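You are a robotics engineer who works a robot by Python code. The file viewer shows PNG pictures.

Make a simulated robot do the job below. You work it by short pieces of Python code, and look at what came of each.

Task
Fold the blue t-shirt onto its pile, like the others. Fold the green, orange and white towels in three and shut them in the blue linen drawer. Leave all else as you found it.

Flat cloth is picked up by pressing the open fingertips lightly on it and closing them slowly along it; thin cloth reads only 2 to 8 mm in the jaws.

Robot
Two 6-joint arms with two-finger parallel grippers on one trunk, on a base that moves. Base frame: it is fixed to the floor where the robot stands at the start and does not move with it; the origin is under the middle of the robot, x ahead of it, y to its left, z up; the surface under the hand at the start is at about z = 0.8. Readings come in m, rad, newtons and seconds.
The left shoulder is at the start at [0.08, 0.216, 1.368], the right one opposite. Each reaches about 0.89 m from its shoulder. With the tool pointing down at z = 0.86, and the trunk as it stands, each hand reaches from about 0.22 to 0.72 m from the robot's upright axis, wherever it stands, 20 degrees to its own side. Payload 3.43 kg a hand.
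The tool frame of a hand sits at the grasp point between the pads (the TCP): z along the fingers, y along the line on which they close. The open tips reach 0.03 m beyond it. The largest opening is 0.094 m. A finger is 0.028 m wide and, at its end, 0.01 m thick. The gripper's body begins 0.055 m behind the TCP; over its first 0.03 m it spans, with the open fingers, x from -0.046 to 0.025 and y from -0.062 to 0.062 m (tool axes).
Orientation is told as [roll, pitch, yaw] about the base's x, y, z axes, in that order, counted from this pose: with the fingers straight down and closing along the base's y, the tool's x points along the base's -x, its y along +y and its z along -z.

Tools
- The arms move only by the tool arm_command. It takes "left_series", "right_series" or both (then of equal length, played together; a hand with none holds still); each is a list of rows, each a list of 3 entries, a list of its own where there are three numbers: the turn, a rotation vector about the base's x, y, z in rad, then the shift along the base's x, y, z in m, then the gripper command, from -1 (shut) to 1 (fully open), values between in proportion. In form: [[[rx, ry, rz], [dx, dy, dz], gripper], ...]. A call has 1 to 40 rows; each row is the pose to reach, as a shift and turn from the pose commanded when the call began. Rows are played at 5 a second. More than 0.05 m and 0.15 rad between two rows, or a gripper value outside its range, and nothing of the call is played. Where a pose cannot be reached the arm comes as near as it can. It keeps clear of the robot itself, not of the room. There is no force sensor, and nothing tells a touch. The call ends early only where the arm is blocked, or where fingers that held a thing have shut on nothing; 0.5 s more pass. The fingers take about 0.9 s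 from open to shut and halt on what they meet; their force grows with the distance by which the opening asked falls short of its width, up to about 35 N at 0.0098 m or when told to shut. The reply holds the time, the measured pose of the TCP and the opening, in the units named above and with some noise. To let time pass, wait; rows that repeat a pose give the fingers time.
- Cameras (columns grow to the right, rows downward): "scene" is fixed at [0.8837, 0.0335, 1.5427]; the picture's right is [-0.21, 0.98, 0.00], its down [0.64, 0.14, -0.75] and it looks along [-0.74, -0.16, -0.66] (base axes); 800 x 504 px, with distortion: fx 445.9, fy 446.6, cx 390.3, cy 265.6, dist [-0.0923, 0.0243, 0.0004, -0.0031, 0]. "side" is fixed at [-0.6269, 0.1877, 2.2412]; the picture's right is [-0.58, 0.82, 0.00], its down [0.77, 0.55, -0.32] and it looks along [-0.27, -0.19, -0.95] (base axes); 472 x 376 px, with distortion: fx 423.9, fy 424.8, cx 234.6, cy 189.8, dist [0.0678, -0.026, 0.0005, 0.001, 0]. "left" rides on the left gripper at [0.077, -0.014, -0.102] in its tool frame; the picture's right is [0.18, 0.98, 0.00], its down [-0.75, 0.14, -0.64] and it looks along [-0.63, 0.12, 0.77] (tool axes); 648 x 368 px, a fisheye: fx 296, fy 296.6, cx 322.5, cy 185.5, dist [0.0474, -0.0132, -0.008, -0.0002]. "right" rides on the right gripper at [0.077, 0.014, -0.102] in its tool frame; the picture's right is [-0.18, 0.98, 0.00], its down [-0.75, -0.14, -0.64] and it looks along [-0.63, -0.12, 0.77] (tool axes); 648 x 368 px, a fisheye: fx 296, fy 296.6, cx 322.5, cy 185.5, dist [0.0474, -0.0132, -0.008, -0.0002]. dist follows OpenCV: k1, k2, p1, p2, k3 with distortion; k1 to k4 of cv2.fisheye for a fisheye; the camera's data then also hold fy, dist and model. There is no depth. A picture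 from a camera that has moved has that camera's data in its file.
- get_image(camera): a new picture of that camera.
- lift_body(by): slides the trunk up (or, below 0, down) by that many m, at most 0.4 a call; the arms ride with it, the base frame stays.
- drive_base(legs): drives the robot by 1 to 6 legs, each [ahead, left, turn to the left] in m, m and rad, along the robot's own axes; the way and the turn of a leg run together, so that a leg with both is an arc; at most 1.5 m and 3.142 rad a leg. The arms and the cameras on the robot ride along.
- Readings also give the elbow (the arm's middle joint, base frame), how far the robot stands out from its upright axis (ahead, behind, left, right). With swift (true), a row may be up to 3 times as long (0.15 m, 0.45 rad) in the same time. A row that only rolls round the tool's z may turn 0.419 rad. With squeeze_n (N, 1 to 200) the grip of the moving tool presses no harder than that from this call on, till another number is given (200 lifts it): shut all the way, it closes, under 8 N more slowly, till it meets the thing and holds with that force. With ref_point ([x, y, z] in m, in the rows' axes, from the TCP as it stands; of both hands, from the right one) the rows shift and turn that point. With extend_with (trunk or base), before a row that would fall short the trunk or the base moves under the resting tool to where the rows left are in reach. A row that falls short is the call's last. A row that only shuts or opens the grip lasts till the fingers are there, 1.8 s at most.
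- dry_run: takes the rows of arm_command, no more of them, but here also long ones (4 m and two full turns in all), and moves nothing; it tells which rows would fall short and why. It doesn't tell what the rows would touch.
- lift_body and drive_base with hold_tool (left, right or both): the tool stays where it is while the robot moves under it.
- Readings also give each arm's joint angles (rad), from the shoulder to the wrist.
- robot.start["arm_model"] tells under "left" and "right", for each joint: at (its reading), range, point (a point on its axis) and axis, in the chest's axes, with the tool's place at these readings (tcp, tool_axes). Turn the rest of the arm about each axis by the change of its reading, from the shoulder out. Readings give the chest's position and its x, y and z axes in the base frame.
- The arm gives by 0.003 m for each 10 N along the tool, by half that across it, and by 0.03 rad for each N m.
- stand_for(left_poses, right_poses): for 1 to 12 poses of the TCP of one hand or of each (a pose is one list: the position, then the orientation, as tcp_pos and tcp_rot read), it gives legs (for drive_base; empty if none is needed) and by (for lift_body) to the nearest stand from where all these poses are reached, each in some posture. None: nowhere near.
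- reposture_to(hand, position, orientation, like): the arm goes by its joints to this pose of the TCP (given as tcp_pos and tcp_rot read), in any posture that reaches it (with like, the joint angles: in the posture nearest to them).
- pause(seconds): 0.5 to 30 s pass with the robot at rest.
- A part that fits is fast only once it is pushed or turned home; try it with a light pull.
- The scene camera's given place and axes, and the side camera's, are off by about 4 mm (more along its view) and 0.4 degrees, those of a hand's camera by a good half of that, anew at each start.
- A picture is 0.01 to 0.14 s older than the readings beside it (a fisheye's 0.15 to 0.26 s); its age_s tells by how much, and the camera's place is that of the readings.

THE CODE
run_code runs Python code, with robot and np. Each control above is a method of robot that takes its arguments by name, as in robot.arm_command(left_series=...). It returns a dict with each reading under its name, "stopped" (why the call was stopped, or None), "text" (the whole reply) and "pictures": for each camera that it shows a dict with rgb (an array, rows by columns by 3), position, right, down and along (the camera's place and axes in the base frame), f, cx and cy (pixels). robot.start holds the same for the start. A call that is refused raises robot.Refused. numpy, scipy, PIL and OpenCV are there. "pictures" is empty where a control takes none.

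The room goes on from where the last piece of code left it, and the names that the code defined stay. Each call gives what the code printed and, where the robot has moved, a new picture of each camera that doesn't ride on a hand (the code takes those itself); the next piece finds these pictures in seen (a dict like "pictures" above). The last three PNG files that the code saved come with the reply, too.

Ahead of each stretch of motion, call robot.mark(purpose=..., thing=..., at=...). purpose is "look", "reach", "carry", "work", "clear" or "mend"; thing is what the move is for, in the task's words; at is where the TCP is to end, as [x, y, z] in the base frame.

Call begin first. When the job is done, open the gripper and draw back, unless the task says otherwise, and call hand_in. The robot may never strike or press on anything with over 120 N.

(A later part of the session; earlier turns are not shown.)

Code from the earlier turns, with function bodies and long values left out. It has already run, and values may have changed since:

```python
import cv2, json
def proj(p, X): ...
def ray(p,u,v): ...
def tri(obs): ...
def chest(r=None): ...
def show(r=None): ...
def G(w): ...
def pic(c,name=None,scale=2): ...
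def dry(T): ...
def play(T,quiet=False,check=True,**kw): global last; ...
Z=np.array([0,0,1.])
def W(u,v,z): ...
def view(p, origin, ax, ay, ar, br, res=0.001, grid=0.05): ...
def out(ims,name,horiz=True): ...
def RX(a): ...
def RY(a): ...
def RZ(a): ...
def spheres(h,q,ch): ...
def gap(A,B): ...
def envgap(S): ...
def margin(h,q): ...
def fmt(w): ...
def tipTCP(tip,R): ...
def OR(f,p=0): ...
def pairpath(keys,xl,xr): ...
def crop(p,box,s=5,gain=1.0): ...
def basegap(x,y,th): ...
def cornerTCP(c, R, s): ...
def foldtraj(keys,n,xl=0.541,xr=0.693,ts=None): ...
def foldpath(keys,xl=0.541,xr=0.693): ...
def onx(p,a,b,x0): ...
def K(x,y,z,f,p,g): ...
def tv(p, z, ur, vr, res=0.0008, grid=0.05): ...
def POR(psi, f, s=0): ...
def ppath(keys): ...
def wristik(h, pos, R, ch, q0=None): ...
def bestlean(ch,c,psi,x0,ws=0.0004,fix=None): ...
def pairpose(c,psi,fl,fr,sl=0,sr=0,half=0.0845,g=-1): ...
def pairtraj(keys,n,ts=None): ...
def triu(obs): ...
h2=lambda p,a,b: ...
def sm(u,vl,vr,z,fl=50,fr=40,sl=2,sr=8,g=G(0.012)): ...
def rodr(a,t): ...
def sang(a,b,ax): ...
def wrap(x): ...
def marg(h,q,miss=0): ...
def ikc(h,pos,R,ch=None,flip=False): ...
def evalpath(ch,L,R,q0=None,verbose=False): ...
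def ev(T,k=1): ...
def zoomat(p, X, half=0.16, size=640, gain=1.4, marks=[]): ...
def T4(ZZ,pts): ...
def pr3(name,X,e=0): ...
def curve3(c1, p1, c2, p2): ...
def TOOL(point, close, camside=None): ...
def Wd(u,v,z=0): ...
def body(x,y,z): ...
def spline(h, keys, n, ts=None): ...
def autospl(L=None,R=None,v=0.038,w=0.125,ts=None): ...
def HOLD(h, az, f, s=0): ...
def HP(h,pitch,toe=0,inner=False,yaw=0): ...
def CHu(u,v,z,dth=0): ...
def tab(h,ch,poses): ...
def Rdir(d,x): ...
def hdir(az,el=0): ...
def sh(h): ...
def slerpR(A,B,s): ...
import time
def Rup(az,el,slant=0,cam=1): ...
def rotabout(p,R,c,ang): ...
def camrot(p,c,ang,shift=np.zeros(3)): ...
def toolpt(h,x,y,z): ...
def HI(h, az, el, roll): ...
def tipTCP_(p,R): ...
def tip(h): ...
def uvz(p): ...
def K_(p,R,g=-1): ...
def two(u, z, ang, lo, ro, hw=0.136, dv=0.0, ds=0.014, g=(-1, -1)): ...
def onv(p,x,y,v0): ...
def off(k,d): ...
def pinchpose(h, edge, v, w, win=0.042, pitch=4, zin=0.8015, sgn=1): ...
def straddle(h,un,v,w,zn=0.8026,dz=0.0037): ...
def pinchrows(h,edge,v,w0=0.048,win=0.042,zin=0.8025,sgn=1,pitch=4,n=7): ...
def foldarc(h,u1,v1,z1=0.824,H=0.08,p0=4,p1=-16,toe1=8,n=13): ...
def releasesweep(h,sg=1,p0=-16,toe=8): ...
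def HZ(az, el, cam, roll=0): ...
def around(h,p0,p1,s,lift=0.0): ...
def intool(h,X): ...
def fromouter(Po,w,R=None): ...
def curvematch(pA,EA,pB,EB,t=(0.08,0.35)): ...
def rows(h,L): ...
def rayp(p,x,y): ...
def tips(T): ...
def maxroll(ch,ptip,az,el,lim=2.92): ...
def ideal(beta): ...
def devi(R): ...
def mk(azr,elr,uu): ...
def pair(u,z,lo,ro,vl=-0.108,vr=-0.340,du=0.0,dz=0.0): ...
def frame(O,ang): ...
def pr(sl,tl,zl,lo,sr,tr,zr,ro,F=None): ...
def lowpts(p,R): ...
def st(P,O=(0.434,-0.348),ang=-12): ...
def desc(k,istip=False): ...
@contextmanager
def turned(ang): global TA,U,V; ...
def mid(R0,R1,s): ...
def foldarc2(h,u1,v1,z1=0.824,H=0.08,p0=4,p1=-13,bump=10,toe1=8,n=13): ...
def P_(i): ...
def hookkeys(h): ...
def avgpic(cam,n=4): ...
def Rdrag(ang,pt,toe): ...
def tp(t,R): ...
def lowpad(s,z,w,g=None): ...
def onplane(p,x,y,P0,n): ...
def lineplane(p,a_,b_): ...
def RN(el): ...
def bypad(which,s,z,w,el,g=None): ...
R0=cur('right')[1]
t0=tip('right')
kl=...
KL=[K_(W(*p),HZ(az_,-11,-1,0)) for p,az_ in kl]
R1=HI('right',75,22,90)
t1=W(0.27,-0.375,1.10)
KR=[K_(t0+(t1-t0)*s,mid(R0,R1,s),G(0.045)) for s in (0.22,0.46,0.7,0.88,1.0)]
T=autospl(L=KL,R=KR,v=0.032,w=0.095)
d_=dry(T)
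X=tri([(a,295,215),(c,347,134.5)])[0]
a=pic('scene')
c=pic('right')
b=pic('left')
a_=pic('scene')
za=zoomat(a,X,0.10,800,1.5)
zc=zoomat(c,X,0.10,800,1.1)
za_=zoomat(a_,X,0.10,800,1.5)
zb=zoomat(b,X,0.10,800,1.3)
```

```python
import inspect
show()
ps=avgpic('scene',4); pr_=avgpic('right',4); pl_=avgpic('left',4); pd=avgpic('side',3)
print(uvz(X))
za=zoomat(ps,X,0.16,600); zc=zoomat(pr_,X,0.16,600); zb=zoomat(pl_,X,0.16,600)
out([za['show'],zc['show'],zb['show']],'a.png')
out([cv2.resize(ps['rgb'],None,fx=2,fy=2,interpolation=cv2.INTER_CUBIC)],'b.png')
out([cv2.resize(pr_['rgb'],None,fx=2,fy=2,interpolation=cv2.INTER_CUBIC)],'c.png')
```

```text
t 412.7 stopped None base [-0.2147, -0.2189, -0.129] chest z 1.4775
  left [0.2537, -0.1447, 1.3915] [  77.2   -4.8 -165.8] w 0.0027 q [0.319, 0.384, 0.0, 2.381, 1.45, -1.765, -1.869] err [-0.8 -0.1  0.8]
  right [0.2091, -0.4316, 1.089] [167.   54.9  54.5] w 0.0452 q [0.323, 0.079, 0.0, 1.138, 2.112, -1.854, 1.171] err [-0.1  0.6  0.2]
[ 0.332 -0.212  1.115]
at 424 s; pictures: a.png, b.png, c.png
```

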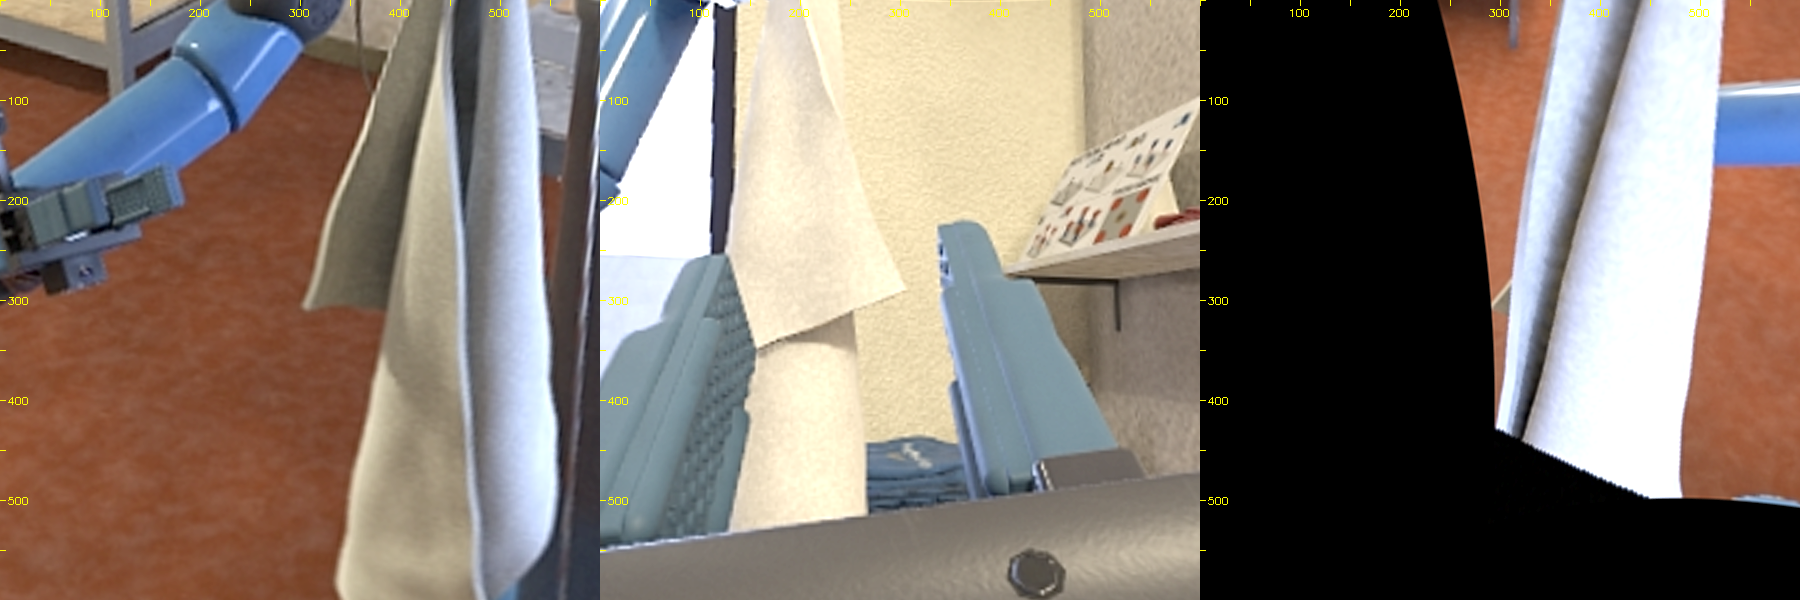

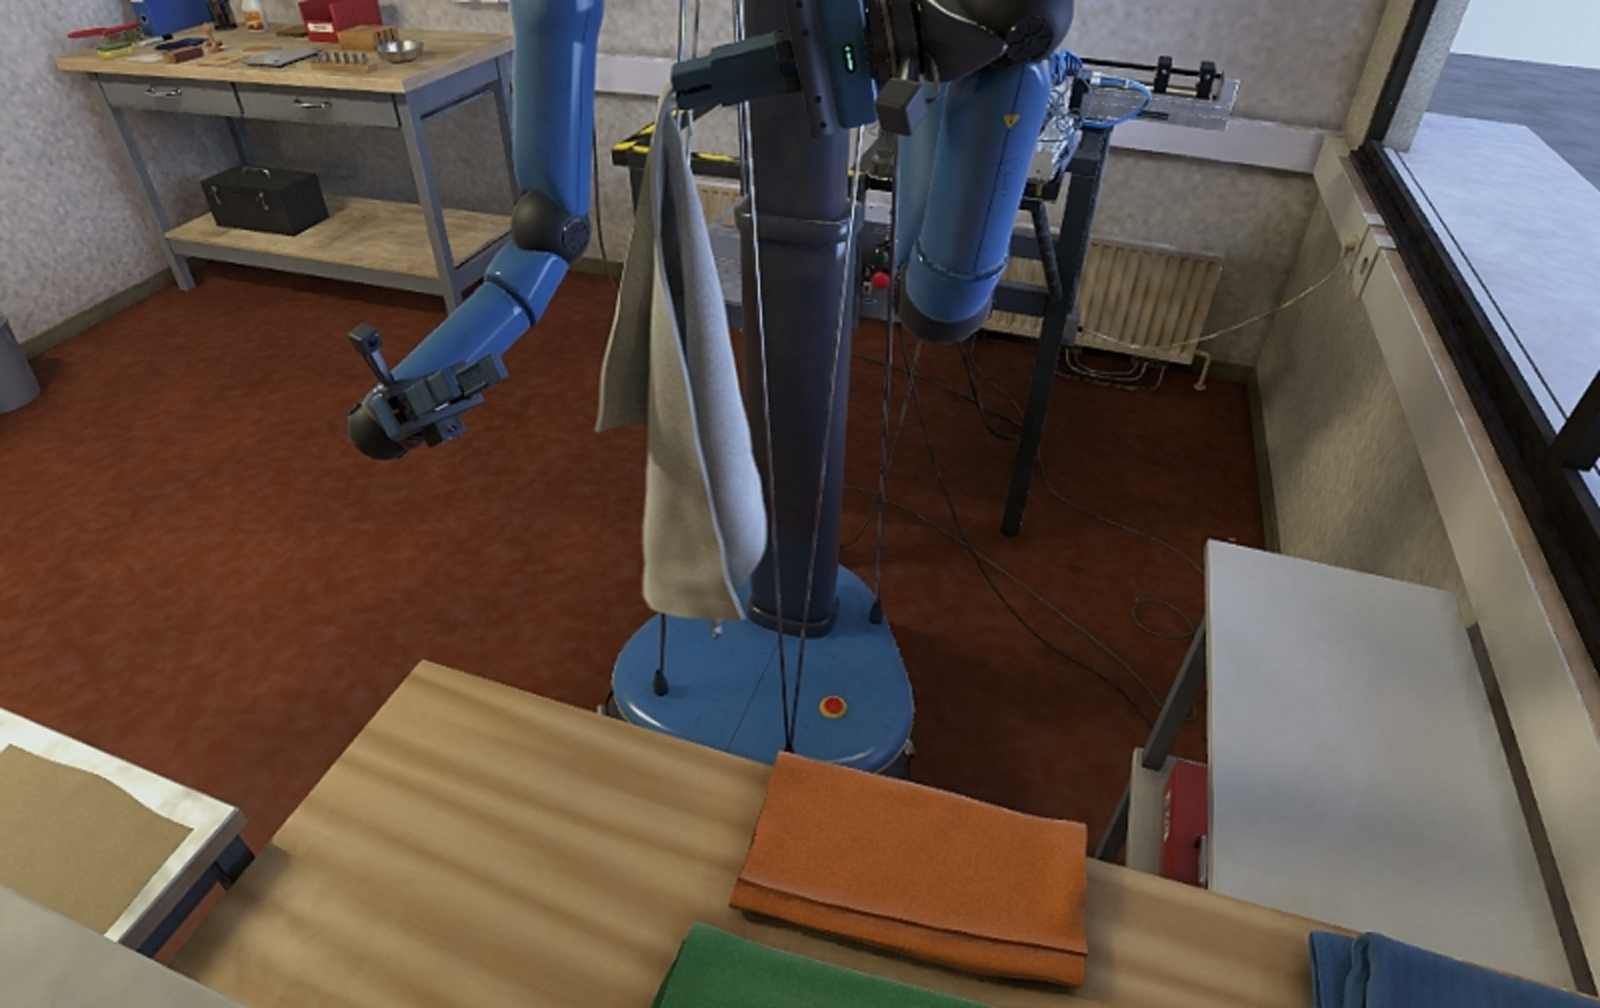

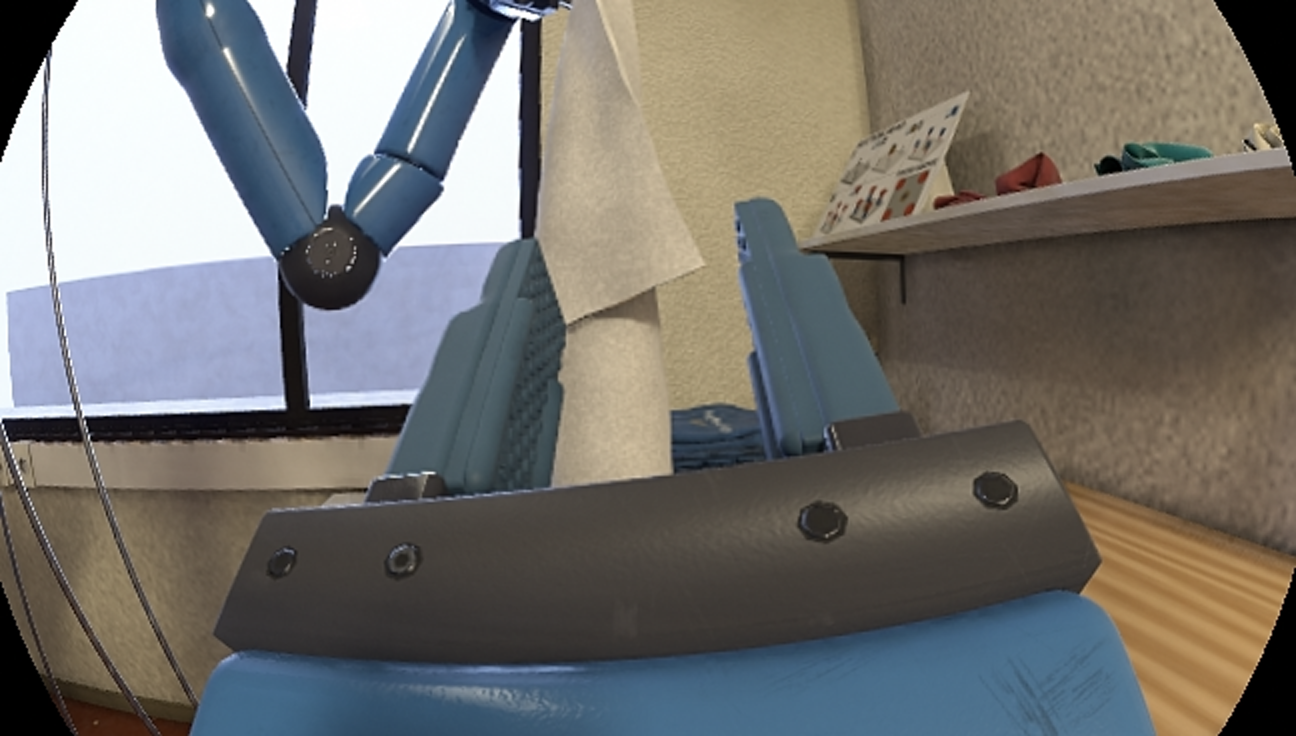

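```python
za=zoomat(ps,X,0.12,800,gain=1.5); zc=zoomat(pr_,X,0.12,800,gain=1.0)
out([za['show'],zc['show']],'a.png')
zd=zoomat(pd,X,0.2,800,gain=1.3); out([zd['show']],'b.png')
print(uvz(np.array(ps['position'])),uvz(np.array(pr_['position'])),uvz(np.array(pd['position'])))
```

```text
[0.872 0.146 1.543] [ 0.237 -0.528  1.096] [-0.646  0.106  2.241]
at 424 s; pictures: a.png, b.png
```

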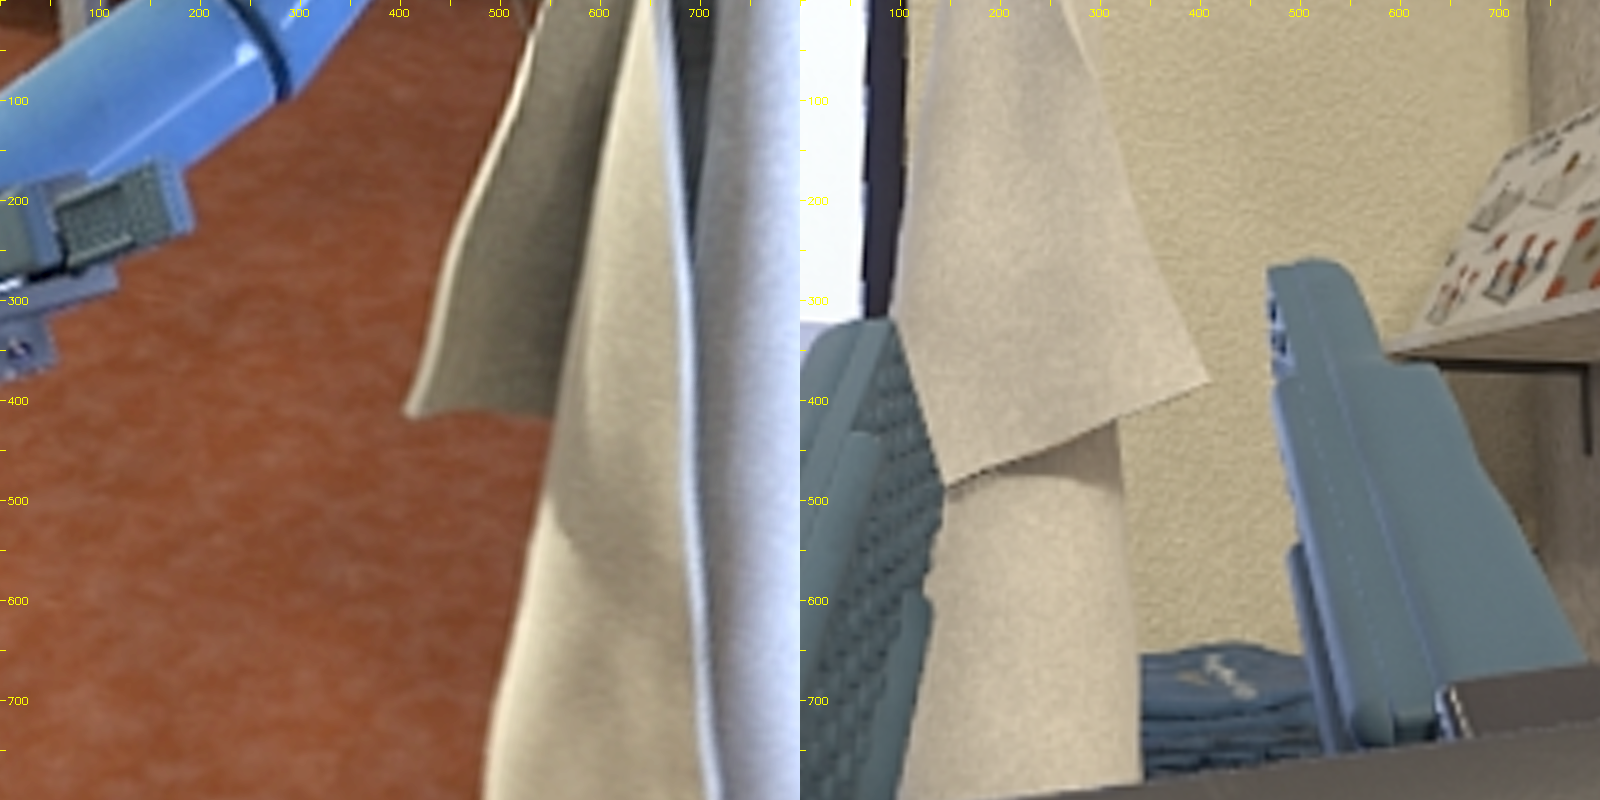

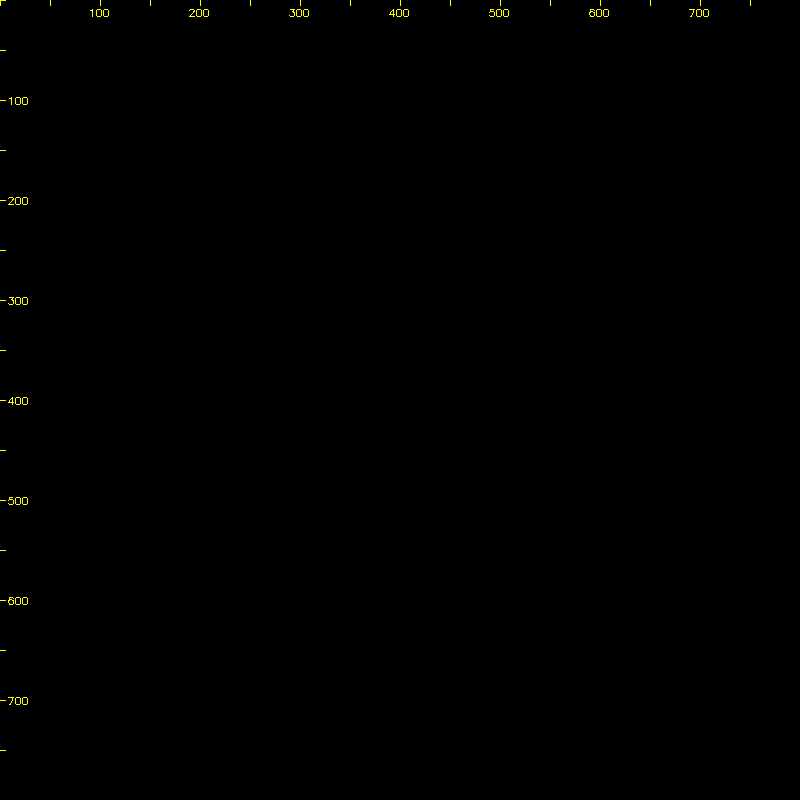

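```python
print(triu([(za,406,413),(zc,411,381)]))
EBs=[(411,381),(370,300),(335,215),(305,110),(272,20)]
EAs=[(406,413),(420,365),(436,300),(452,235),(485,170),(518,100),(540,20)]
for P,d in curvematch(za,EAs,zc,EBs,t=(0.6,0.95)): print('short',uvz(P),round(d,1))
for P,d in curvematch(zc,[(411,381),(360,400),(315,418),(260,442),(200,466),(145,488)],za,[(406,413),(430,416),(470,411),(510,413),(553,420),(600,428),(650,438)],t=(0.25,0.45)): print('bottom',uvz(P),round(d,1))
# depth sensitivity: bottom edge of right cam at several ranges, projected in scene
for px in [(315,418),(200,466),(145,488)]:
    o=np.array(zc['position']); d=ray(zc,*px)
    print(px,[(tuple(uvz(o+d*t)),tuple(np.round(proj(za,o+d*t)))) for t in (0.32,0.33,0.34,0.35,0.36,0.37)])
```

```text
(array([ 0.3393, -0.2038,  1.1199]), array([ 3.5, -6.1,  4.6,  4.8]))
short [ 0.341 -0.204  1.118] 13.4
short [ 0.333 -0.204  1.131] 0.5
short [ 0.324 -0.205  1.148] 1.2
short [ 0.316 -0.205  1.167] 1.1
short [ 0.311 -0.197  1.188] 0.5
short [ 0.306 -0.189  1.211] 0.9
short [ 0.298 -0.187  1.233] 0.6
bottom [ 0.341 -0.192  1.122] 0.3
bottom [ 0.325 -0.189  1.116] 0.2
bottom [ 0.312 -0.181  1.111] 0.1
bottom [ 0.297 -0.168  1.103] 0.3
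bottom [ 0.279 -0.154  1.095] 5.2
bottom [ 0.26  -0.161  1.088] 22.4
(315, 418) [((np.float64(0.305), np.float64(-0.216), np.float64(1.109)), (np.float64(438.0), np.float64(373.0))), ((np.float64(0.307), np.float64(-0.206), np.float64(1.109)), (np.float64(461.0), np.float64(385.0))), ((np.float64(0.309), np.float64(-0.196), np.float64(1.11)), (np.float64(484.0), np.float64(396.0))), ((np.float64(0.311), np.float64(-0.187), np.float64(1.11)), (np.float64(508.0), np.float64(408.0))), ((np.float64(0.313), np.float64(-0.177), np.float64(1.111)), (np.float64(532.0), np.float64(420.0))), ((np.float64(0.316), np.float64(-0.167), np.float64(1.111)), (np.float64(557.0), np.float64(432.0)))]
(200, 466) [((np.float64(0.273), np.float64(-0.21), np.float64(1.095)), (np.float64(507.0), np.float64(369.0))), ((np.float64(0.274), np.float64(-0.2), np.float64(1.095)), (np.float64(532.0), np.float64(380.0))), ((np.float64(0.275), np.float64(-0.19), np.float64(1.095)), (np.float64(557.0), np.float64(391.0))), ((np.float64(0.276), np.float64(-0.18), np.float64(1.095)), (np.float64(583.0), np.float64(403.0))), ((np.float64(0.277), np.float64(-0.17), np.float64(1.095)), (np.float64(608.0), np.float64(414.0))), ((np.float64(0.278), np.float64(-0.161), np.float64(1.095)), (np.float64(635.0), np.float64(426.0)))]
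(145, 488) [((np.float64(0.258), np.float64(-0.209), np.float64(1.089)), (np.float64(534.0), np.float64(365.0))), ((np.float64(0.258), np.float64(-0.199), np.float64(1.089)), (np.float64(560.0), np.float64(376.0))), ((np.float64(0.259), np.float64(-0.189), np.float64(1.089)), (np.float64(586.0), np.float64(387.0))), ((np.float64(0.259), np.float64(-0.179), np.float64(1.088)), (np.float64(612.0), np.float64(398.0))), ((np.float64(0.26), np.float64(-0.169), np.float64(1.088)), (np.float64(638.0), np.float64(409.0))), ((np.float64(0.261), np.float64(-0.159), np.float64(1.088)), (np.float64(665.0), np.float64(420.0)))]
at 424 s; pictures: none, as the robot has not moved
```

```python
ch=chest()
for pos in [(0.32,-0.19,1.125),(0.27,-0.21,1.125),(0.27,-0.15,1.125)]:
    print(pos)
    L=[]
    for el in (-15,0,15):
        for az in (90,100,110,120):
            R=HI('right',az,el,90); L.append(('%d/%d'%(az,el),tp(W(*pos),R),R))
    tab('right',ch,L)
```

```text
(0.32, -0.19, 1.125)
  90/-15   [-0.09  0.21  0.    1.65  1.29 -1.56  1.87] miss 0.000 marg 0.45 env 0.312 table | flip [-1.85  1.56 -1.27] 0.45
  100/-15  [-0.09  0.32  0.    1.49  1.33 -1.71  1.78] miss 0.000 marg 0.29 env 0.308 table | flip [-1.81  1.71 -1.36] 0.29
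  110/-15  [-0.1   0.44  0.    1.31  1.35 -1.85  1.69] miss 0.000 marg 0.15 env 0.305 table | flip [-1.79  1.85 -1.45] 0.15
  120/-15  [-0.13  0.56  0.    1.11  1.33 -1.98  1.57] miss 0.000 marg 0.03 env 0.303 table | flip [-1.81  1.98 -1.57] 0.03
  90/0     [-0.07  0.2   0.    1.48  1.56 -1.5   1.67] miss 0.000 marg 0.51 env 0.282 table | flip [-1.58  1.5  -1.47] 0.51
  100/0    [-0.07  0.32  0.    1.3   1.58 -1.67  1.62] miss 0.000 marg 0.33 env 0.278 table | flip [-1.57  1.67 -1.52] 0.33
  110/0    [-0.09  0.45  0.    1.1   1.57 -1.83  1.55] miss 0.000 marg 0.18 env 0.275 table | flip [-1.58  1.83 -1.59] 0.18
  120/0    [-0.11  0.6   0.    0.85  1.52 -1.98  1.44] miss 0.000 marg 0.03 env 0.273 table | flip [-1.62  1.98 -1.7 ] 0.03
  90/15    [-0.09  0.22  0.    1.25  1.84 -1.51  1.45] miss 0.000 marg 0.50 env 0.231 table | flip [-1.3   1.51 -1.69] 0.50
  100/15   [-0.09  0.35  0.    1.06  1.82 -1.69  1.44] miss 0.000 marg 0.31 env 0.222 table | flip [-1.32  1.69 -1.7 ] 0.31
  110/15   [-0.1   0.5   0.    0.82  1.77 -1.87  1.38] miss 0.000 marg 0.14 env 0.219 table | flip [-1.37  1.87 -1.76] 0.14
  120/15   [-0.13  0.77  0.    0.32  1.63 -2.04  1.16] miss 0.000 marg -0.03 env 0.219 table | flip [-1.51  2.04 -1.98] -0.03
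(0.27, -0.21, 1.125)
  90/-15   [-0.05  0.07  0.    1.82  1.31 -1.61  1.9 ] miss 0.000 marg 0.40 env 0.327 table | flip [-1.83  1.61 -1.24] 0.40
  100/-15  [-0.05  0.18  0.    1.69  1.35 -1.76  1.83] miss 0.000 marg 0.25 env 0.320 table | flip [-1.79  1.76 -1.31] 0.25
  110/-15  [-0.07  0.29  0.    1.54  1.38 -1.9   1.76] miss 0.000 marg 0.11 env 0.314 table | flip [-1.76  1.9  -1.38] 0.11
  120/-15  [-0.1   0.39  0.    1.38  1.38 -2.03  1.67] miss 0.000 marg -0.02 env 0.310 table | flip [-1.76  2.03 -1.47] -0.02
  90/0     [-0.03  0.05  0.    1.66  1.57 -1.54  1.71] miss 0.000 marg 0.46 env 0.298 table | flip [-1.57  1.54 -1.43] 0.46
  100/0    [-0.03  0.17  0.    1.51  1.59 -1.71  1.68] miss 0.000 marg 0.30 env 0.291 table | flip [-1.55  1.71 -1.46] 0.30
  110/0    [-0.05  0.29  0.    1.35  1.59 -1.87  1.64] miss 0.000 marg 0.14 env 0.284 table | flip [-1.55  1.87 -1.5 ] 0.14
  120/0    [-0.09  0.41  0.    1.17  1.57 -2.01  1.58] miss 0.000 marg -0.00 env 0.280 table | flip [-1.57  2.01 -1.56] -0.00
  90/15    [-0.05  0.07  0.    1.45  1.84 -1.54  1.5 ] miss 0.000 marg 0.47 env 0.249 table | flip [-1.31  1.54 -1.64] 0.47
  100/15   [-0.05  0.18  0.    1.3   1.82 -1.71  1.52] miss 0.000 marg 0.30 env 0.234 table | flip [-1.32  1.71 -1.62] 0.30
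  110/15   [-0.07  0.31  0.    1.13  1.8  -1.87  1.51] miss 0.000 marg 0.13 env 0.224 table | flip [-1.34  1.87 -1.63] 0.13
  120/15   [-0.1   0.44  0.    0.92  1.76 -2.03  1.46] miss 0.000 marg -0.02 env 0.220 table | flip [-1.38  2.03 -1.68] -0.02
(0.27, -0.15, 1.125)
  90/-15   [-0.21  0.09  0.    1.8   1.26 -1.47  1.94] miss 0.000 marg 0.54 env 0.327 table | flip [-1.89  1.47 -1.2 ] 0.54
  100/-15  [-0.2   0.2   0.    1.66  1.31 -1.63  1.86] miss 0.000 marg 0.38 env 0.320 table | flip [-1.83  1.63 -1.28] 0.38
  110/-15  [-0.2   0.31  0.    1.51  1.35 -1.77  1.78] miss 0.000 marg 0.23 env 0.314 table | flip [-1.79  1.77 -1.37] 0.23
  120/-15  [-0.22  0.42  0.    1.34  1.36 -1.91  1.68] miss 0.000 marg 0.10 env 0.310 table | flip [-1.78  1.91 -1.46] 0.10
  90/0     [-0.19  0.07  0.    1.63  1.55 -1.39  1.71] miss 0.000 marg 0.62 env 0.298 table | flip [-1.6   1.39 -1.43] 0.62
  100/0    [-0.18  0.19  0.    1.49  1.57 -1.57  1.68] miss 0.000 marg 0.44 env 0.291 table | flip [-1.57  1.57 -1.47] 0.44
  110/0    [-0.18  0.31  0.    1.32  1.58 -1.74  1.63] miss 0.000 marg 0.27 env 0.284 table | flip [-1.56  1.74 -1.51] 0.27
  120/0    [-0.2   0.44  0.    1.13  1.57 -1.89  1.56] miss 0.000 marg 0.12 env 0.280 table | flip [-1.57  1.89 -1.58] 0.12
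  90/15    [-0.21  0.09  0.    1.42  1.85 -1.39  1.46] miss 0.000 marg 0.62 env 0.249 table | flip [-1.29  1.39 -1.68] 0.62
  100/15   [-0.2   0.21  0.    1.27  1.83 -1.58  1.48] miss 0.000 marg 0.43 env 0.234 table | flip [-1.31  1.58 -1.67] 0.43
  110/15   [-0.2   0.34  0.    1.09  1.81 -1.75  1.46] miss 0.000 marg 0.26 env 0.224 table | flip [-1.33  1.75 -1.68] 0.26
  120/15   [-0.22  0.48  0.    0.85  1.77 -1.92  1.41] miss 0.000 marg 0.09 env 0.220 table | flip [-1.37  1.92 -1.73] 0.09
at 424 s; pictures: none, as the robot has not moved
```

```python
RL=HI('left',82,-11,158); RR=HI('right',100,8,78)
T=autospl(L=[K_(tip('left'),RL)],R=[K_(W(0.325,-0.285,1.10),RR,G(0.055))],v=0.016,w=0.06)
print(ev(T),dry(T))
```

```text
9 rows err 0.000 marg 0.12 gap 0.313 env 0.233 table every row is in reach
at 424 s; pictures: scene, side
```

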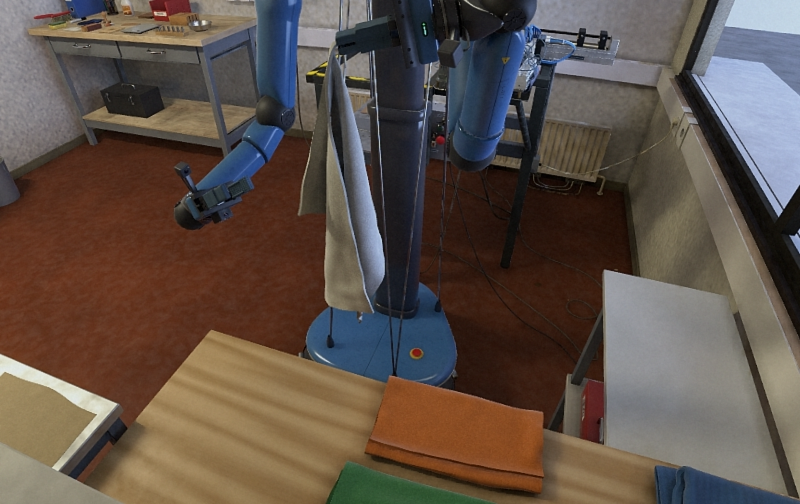

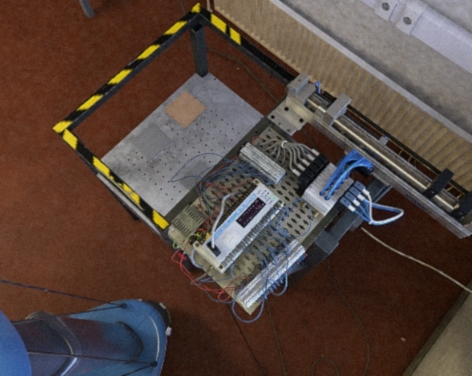

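```python
robot.mark(purpose='reach',thing='second corner of the white towel',at=[float(x) for x in T['right'][-1][0]])
play(T)
time.sleep(2.0)
def look3(X,half=0.10,size=600,n=3):
    global ps,pr_,pl_,za,zc,zb
    ps=avgpic('scene',n); pr_=avgpic('right',n); pl_=avgpic('left',n)
    za=zoomat(ps,X,half,size,gain=1.5); zc=zoomat(pr_,X,half,size,gain=1.0); zb=zoomat(pl_,X,half,size,gain=1.0)
    out([za['show'],zc['show'],zb['show']],'a.png')
X=W(0.32,-0.215,1.12); look3(X)
```

```text
t 426.4 stopped None base [-0.2147, -0.2189, -0.129] chest z 1.4775
  left [0.2536, -0.1445, 1.3915] [  81.7   16.3 -169.6] w 0.0027 q [0.33, 0.337, 0.0, 2.368, 1.491, -1.688, -2.297] err [-0.9  0.1  0.8]
  right [0.2868, -0.353, 1.0964] [135.   61.8  48.9] w 0.055 q [0.091, 0.489, 0.0, 0.721, 1.791, -2.005, 0.956] err [-0.4  0.9  0.6]
at 429 s; pictures: scene, side, a.png
```

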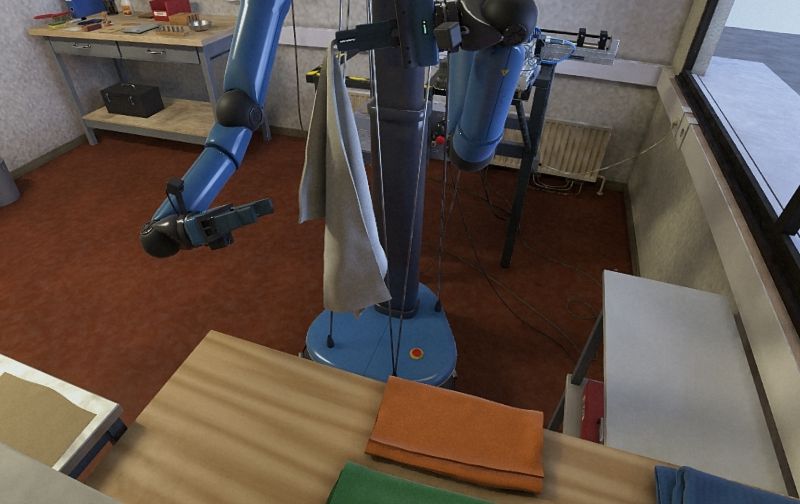

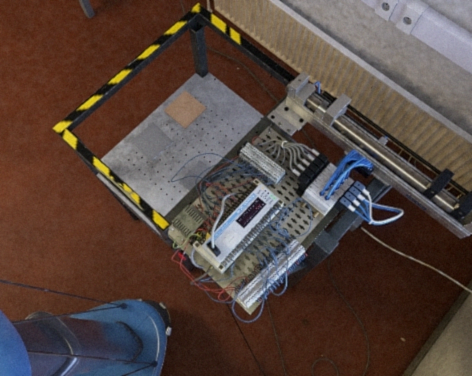

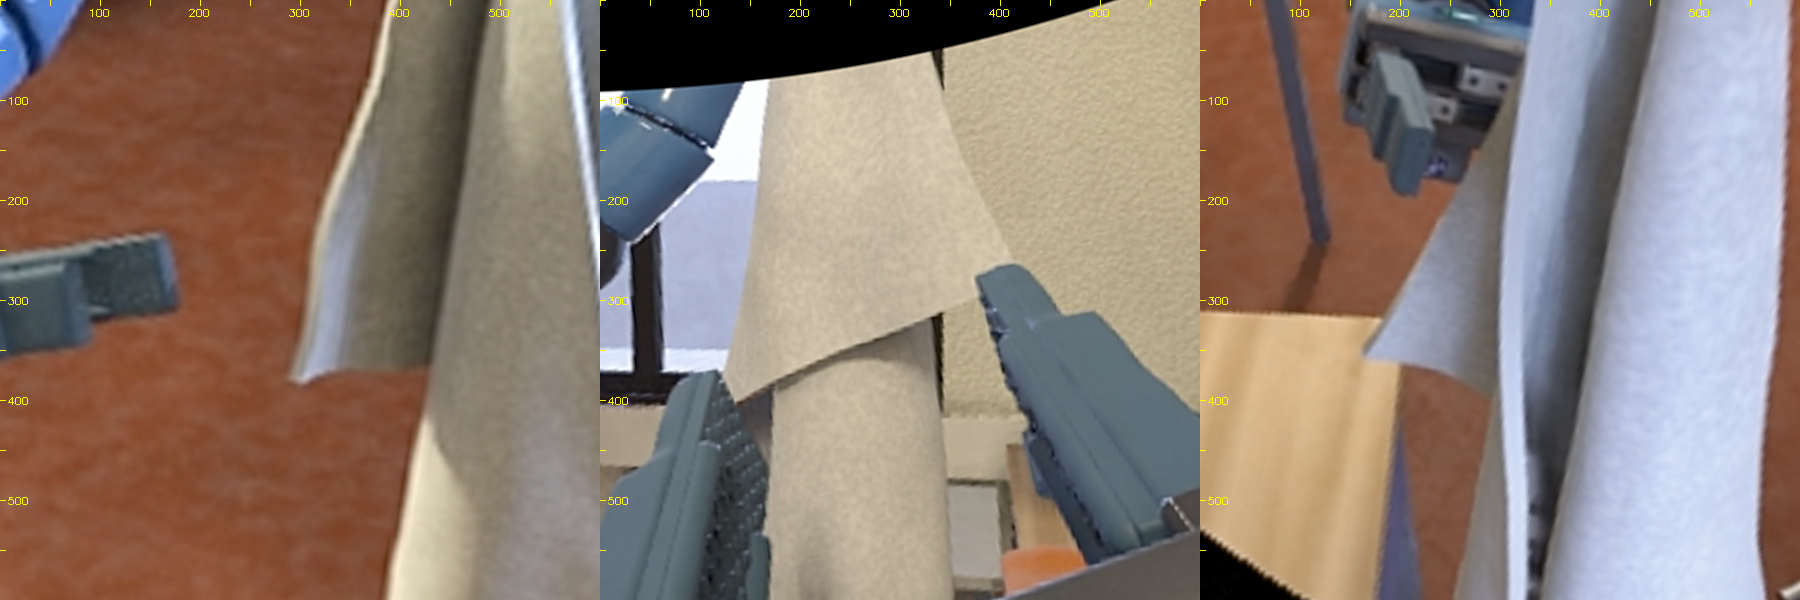

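```python
print(triu([(za,292,379),(zb,165,354)]), triu([(za,292,379),(zb,165,354),(zc,428,284)]))
for P,d in curvematch(zb,[(165,354),(195,305),(225,250),(255,195),(285,130),(305,95)],za,[(292,379),(305,330),(315,260),(335,190),(365,110),(385,20)],t=(0.2,0.45)): print('short L/S',uvz(P),round(d,1))
for P,d in curvematch(zb,[(165,354),(200,361),(235,368),(265,380),(293,393)],zc,[(428,284),(375,301),(335,315),(260,342),(200,368),(135,402)],t=(0.2,0.45)): print('bottom L/R',uvz(P),round(d,1))
for P,d in curvematch(zb,[(165,354),(195,305),(225,250),(255,195),(285,130),(305,95)],zc,[(428,284),(408,255),(385,205),(360,150),(345,105),(330,55)],t=(0.2,0.45)): print('short L/R',uvz(P),round(d,1))
for P,d in curvematch(zc,[(375,301),(335,315),(260,342),(200,368),(135,402)],za,[(292,379),(305,381),(330,371),(380,368),(430,368),(500,372)],t=(0.15,0.4)): print('bottom R/S',uvz(P),round(d,1))
print(uvz(np.array(pl_['position'])),uvz(np.array(pr_['position'])))
```

```text
(array([ 0.3619, -0.1903,  1.1212]), array([ 0.3,  0.3, -0. , -0.4])) (array([ 0.363 , -0.1891,  1.1234]), array([ 1.5, -2.4, -4.5, -1.3, -2.3,  2.8]))
short L/S [ 0.362 -0.19   1.121] 1.2
short L/S [ 0.35  -0.191  1.147] 0.5
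short L/S [ 0.34  -0.19   1.174] 0.6
short L/S [ 0.33  -0.185  1.202] 0.5
short L/S [ 0.322 -0.184  1.227] 0.7
short L/S [ 0.318 -0.189  1.233] 17.3
bottom L/R [ 0.362 -0.189  1.123] 0.3
bottom L/R [ 0.351 -0.189  1.12 ] 0.7
bottom L/R [ 0.34  -0.189  1.116] 0.4
bottom L/R [ 0.33  -0.187  1.113] 0.3
bottom L/R [ 0.321 -0.185  1.109] 0.8
short L/R [ 0.36  -0.184  1.13 ] 0.3
short L/R [ 0.35  -0.19   1.148] 0.4
short L/R [ 0.34  -0.194  1.169] 0.5
short L/R [ 0.33  -0.188  1.199] 0.2
short L/R [ 0.324 -0.21   1.201] 17.6
short L/R [ 0.319 -0.229  1.198] 39.6
bottom R/S [ 0.345 -0.183  1.118] 0.6
bottom R/S [ 0.329 -0.177  1.112] 0.2
bottom R/S [ 0.296 -0.16   1.098] 0.8
bottom R/S [ 0.271 -0.163  1.087] 12.6
bottom R/S [ 0.247 -0.174  1.075] 25.5
[0.31  0.011 1.413] [ 0.347 -0.436  1.134]
at 429 s; pictures: none, as the robot has not moved
```

```python
ims=[]
for i in range(6):
    p=pic('left'); q=pic('scene'); ims.append(np.vstack([zoomat(p,X,0.08,300,gain=1.0)['show'],zoomat(q,X,0.08,300,gain=1.5)['show']])); time.sleep(0.15)
out(ims,'a.png')
ps=avgpic('scene',3); pl_=avgpic('left',3)
A_=tip('left')
out([zoomat(ps,A_-Z*0.06,0.10,700,gain=1.5)['show'],zoomat(pl_,A_-Z*0.04,0.10,700,gain=1.0)['show']],'b.png')
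```

```text
at 430 s; pictures: a.png, b.png
```

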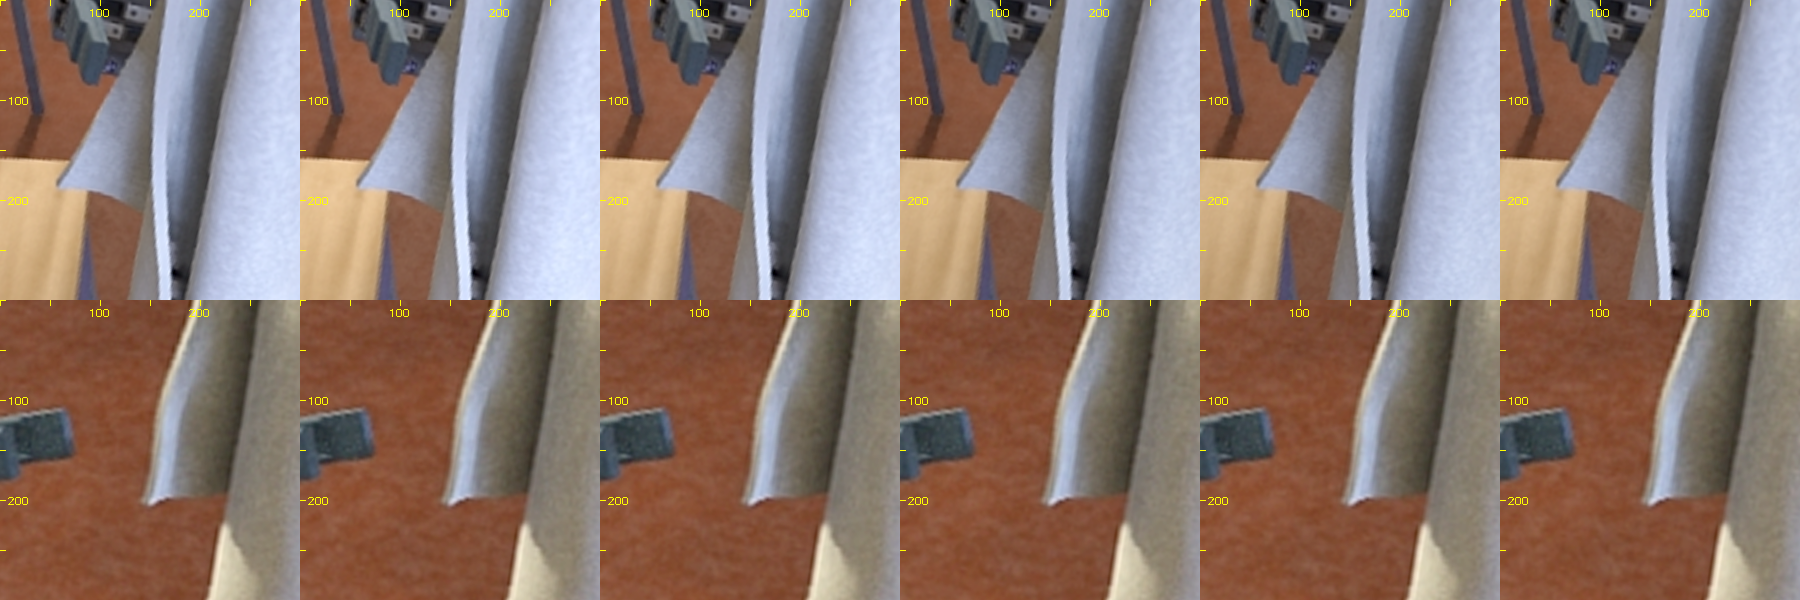

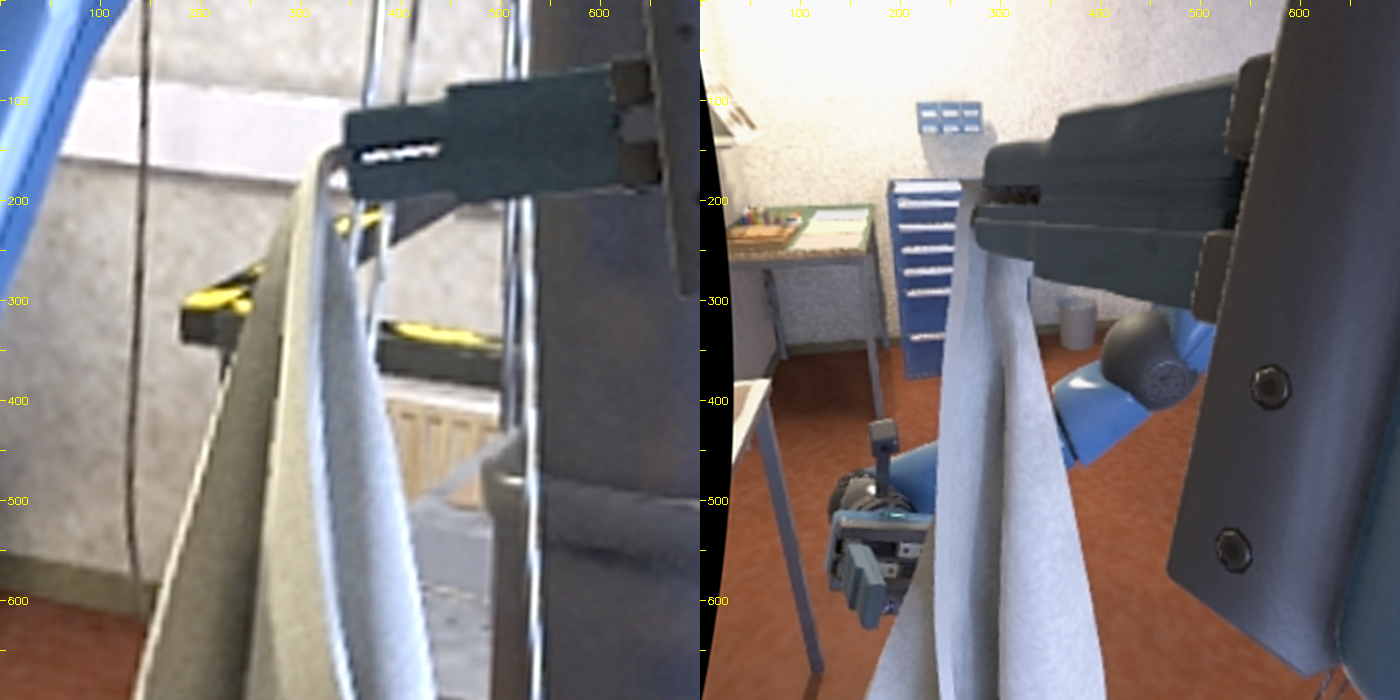

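```python
RL=HI('left',82,-11,215)
T=autospl(L=[K_(tip('left'),RL)],v=0.016,w=0.085)
print(ev(T),dry(T))
robot.mark(purpose='carry',thing='white towel, turn its second corner to the right hand',at=[float(x) for x in T['left'][-1][0]])
play(T)
time.sleep(2.2)
X=W(0.31,-0.215,1.12); look3(X)
```

```text
12 rows err 0.000 marg 0.12 gap 0.313 env 0.234 table every row is in reach
t 432.8 stopped None base [-0.2147, -0.2189, -0.129] chest z 1.4775
  left [0.2541, -0.1454, 1.3906] [  65.2  -37.6 -154.1] w 0.0027 q [0.298, 0.464, 0.0, 2.353, 1.45, -1.888, -1.211] err [-0.4 -0.8 -0.1]
  right [0.2871, -0.3533, 1.0963] [135.   61.8  48.8] w 0.055 q [0.091, 0.489, 0.0, 0.723, 1.791, -2.005, 0.956] err [-0.1  0.6  0.5]
at 436 s; pictures: scene, side, a.png
```

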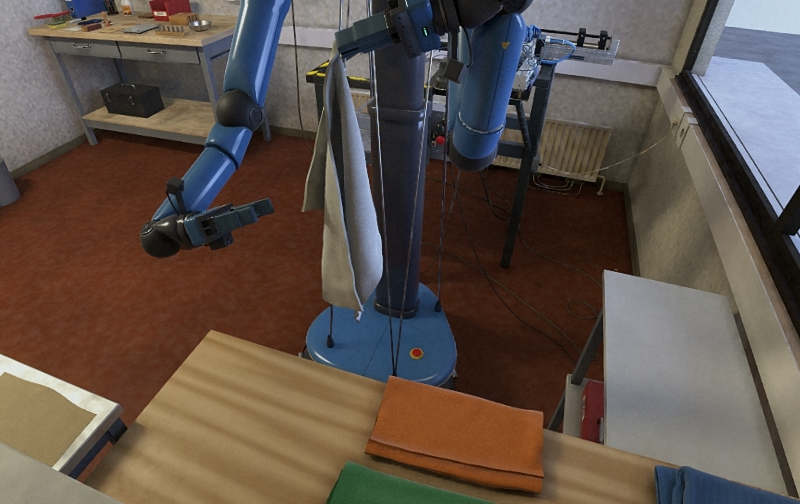

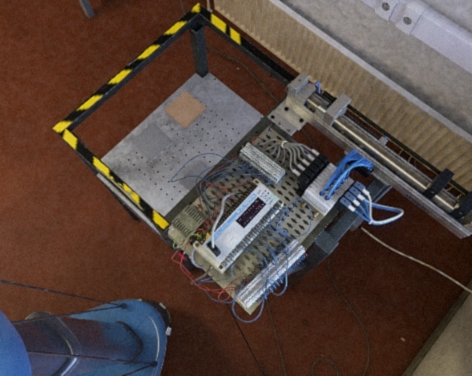

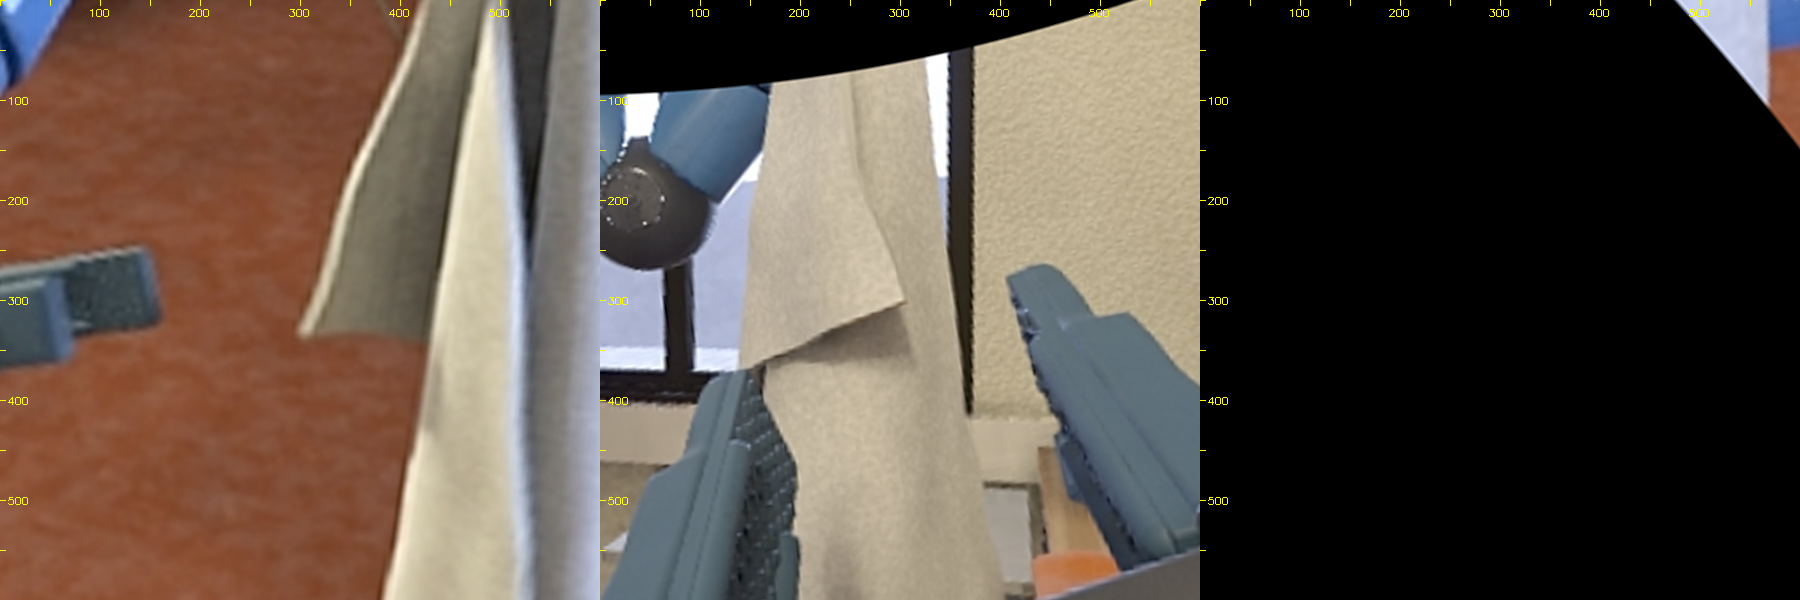

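```python
time.sleep(2.0)
ps=avgpic('scene',5); pr_=avgpic('right',5)
za=zoomat(ps,X,0.08,800,gain=1.5); zc=zoomat(pr_,X,0.08,800,gain=1.0)
out([za['show'],zc['show']],'a.png')
```

```text
at 440 s; pictures: a.png
```

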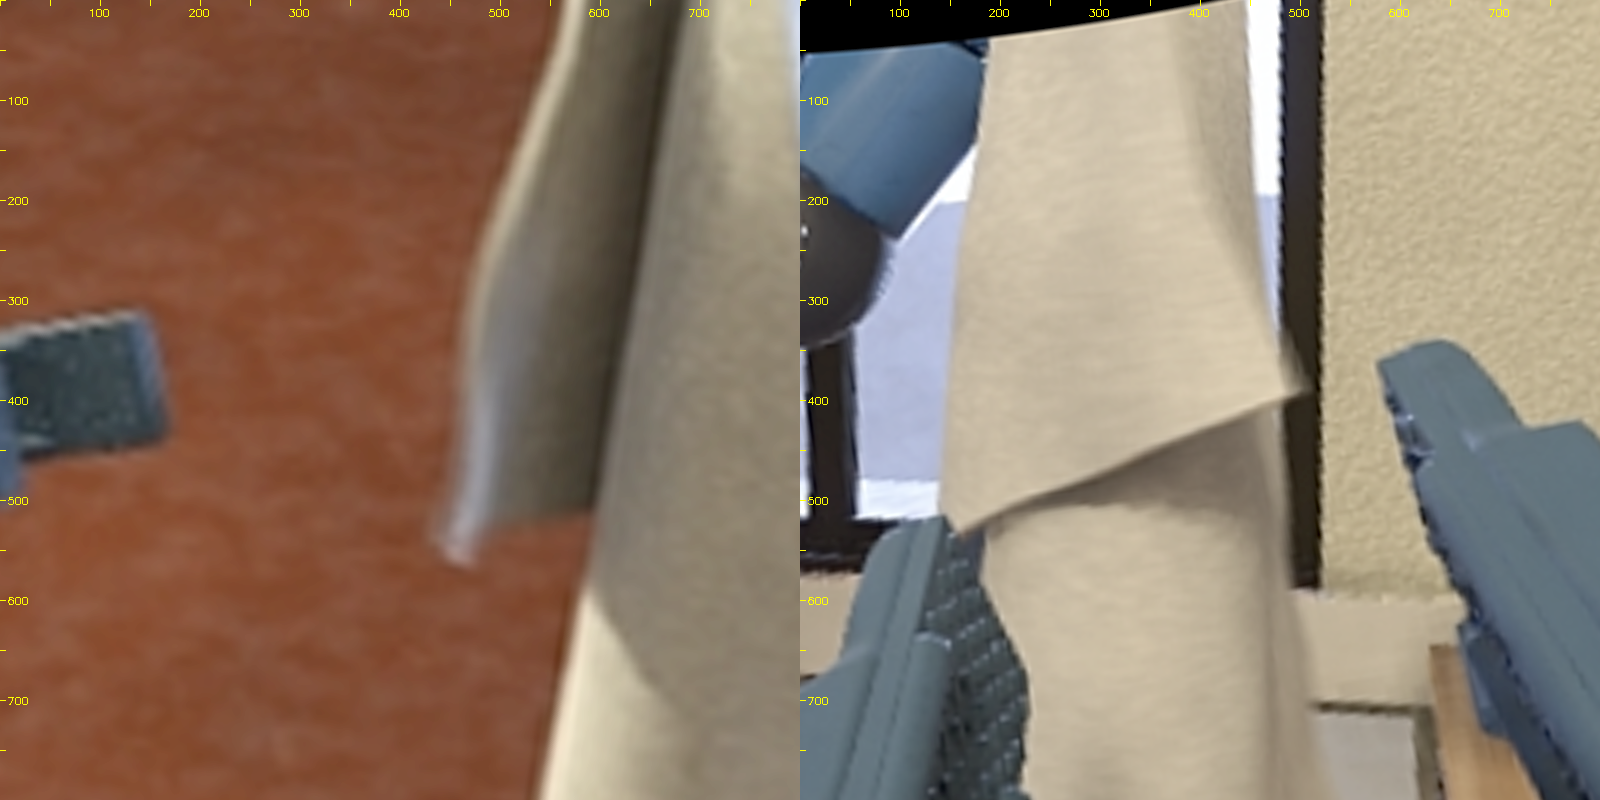

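```python
def watch(X,n=12,dt=0.3,cam='right',half=0.08,size=300,gain=1.0):
    ims=[]; ts=[]
    for i in range(n):
        r=robot.get_image(camera=cam); p=r['pictures'][cam]; ts.append(r.get('time'))
        a=zoomat(p,X,half,size,gain=gain)['show']; cv2.putText(a,str(ts[-1]),(100,size-10),0,0.5,(255,0,0),1); ims.append(a); time.sleep(dt)
    k=6
    out([np.hstack(ims[i:i+k]) for i in range(0,n,k)],'a.png',horiz=False); print(ts)
watch(X,18,0.25)
```

```text
[None, None, None, None, None, None, None, None, None, None, None, None, None, None, None, None, None, None]
at 444 s; pictures: a.png
```

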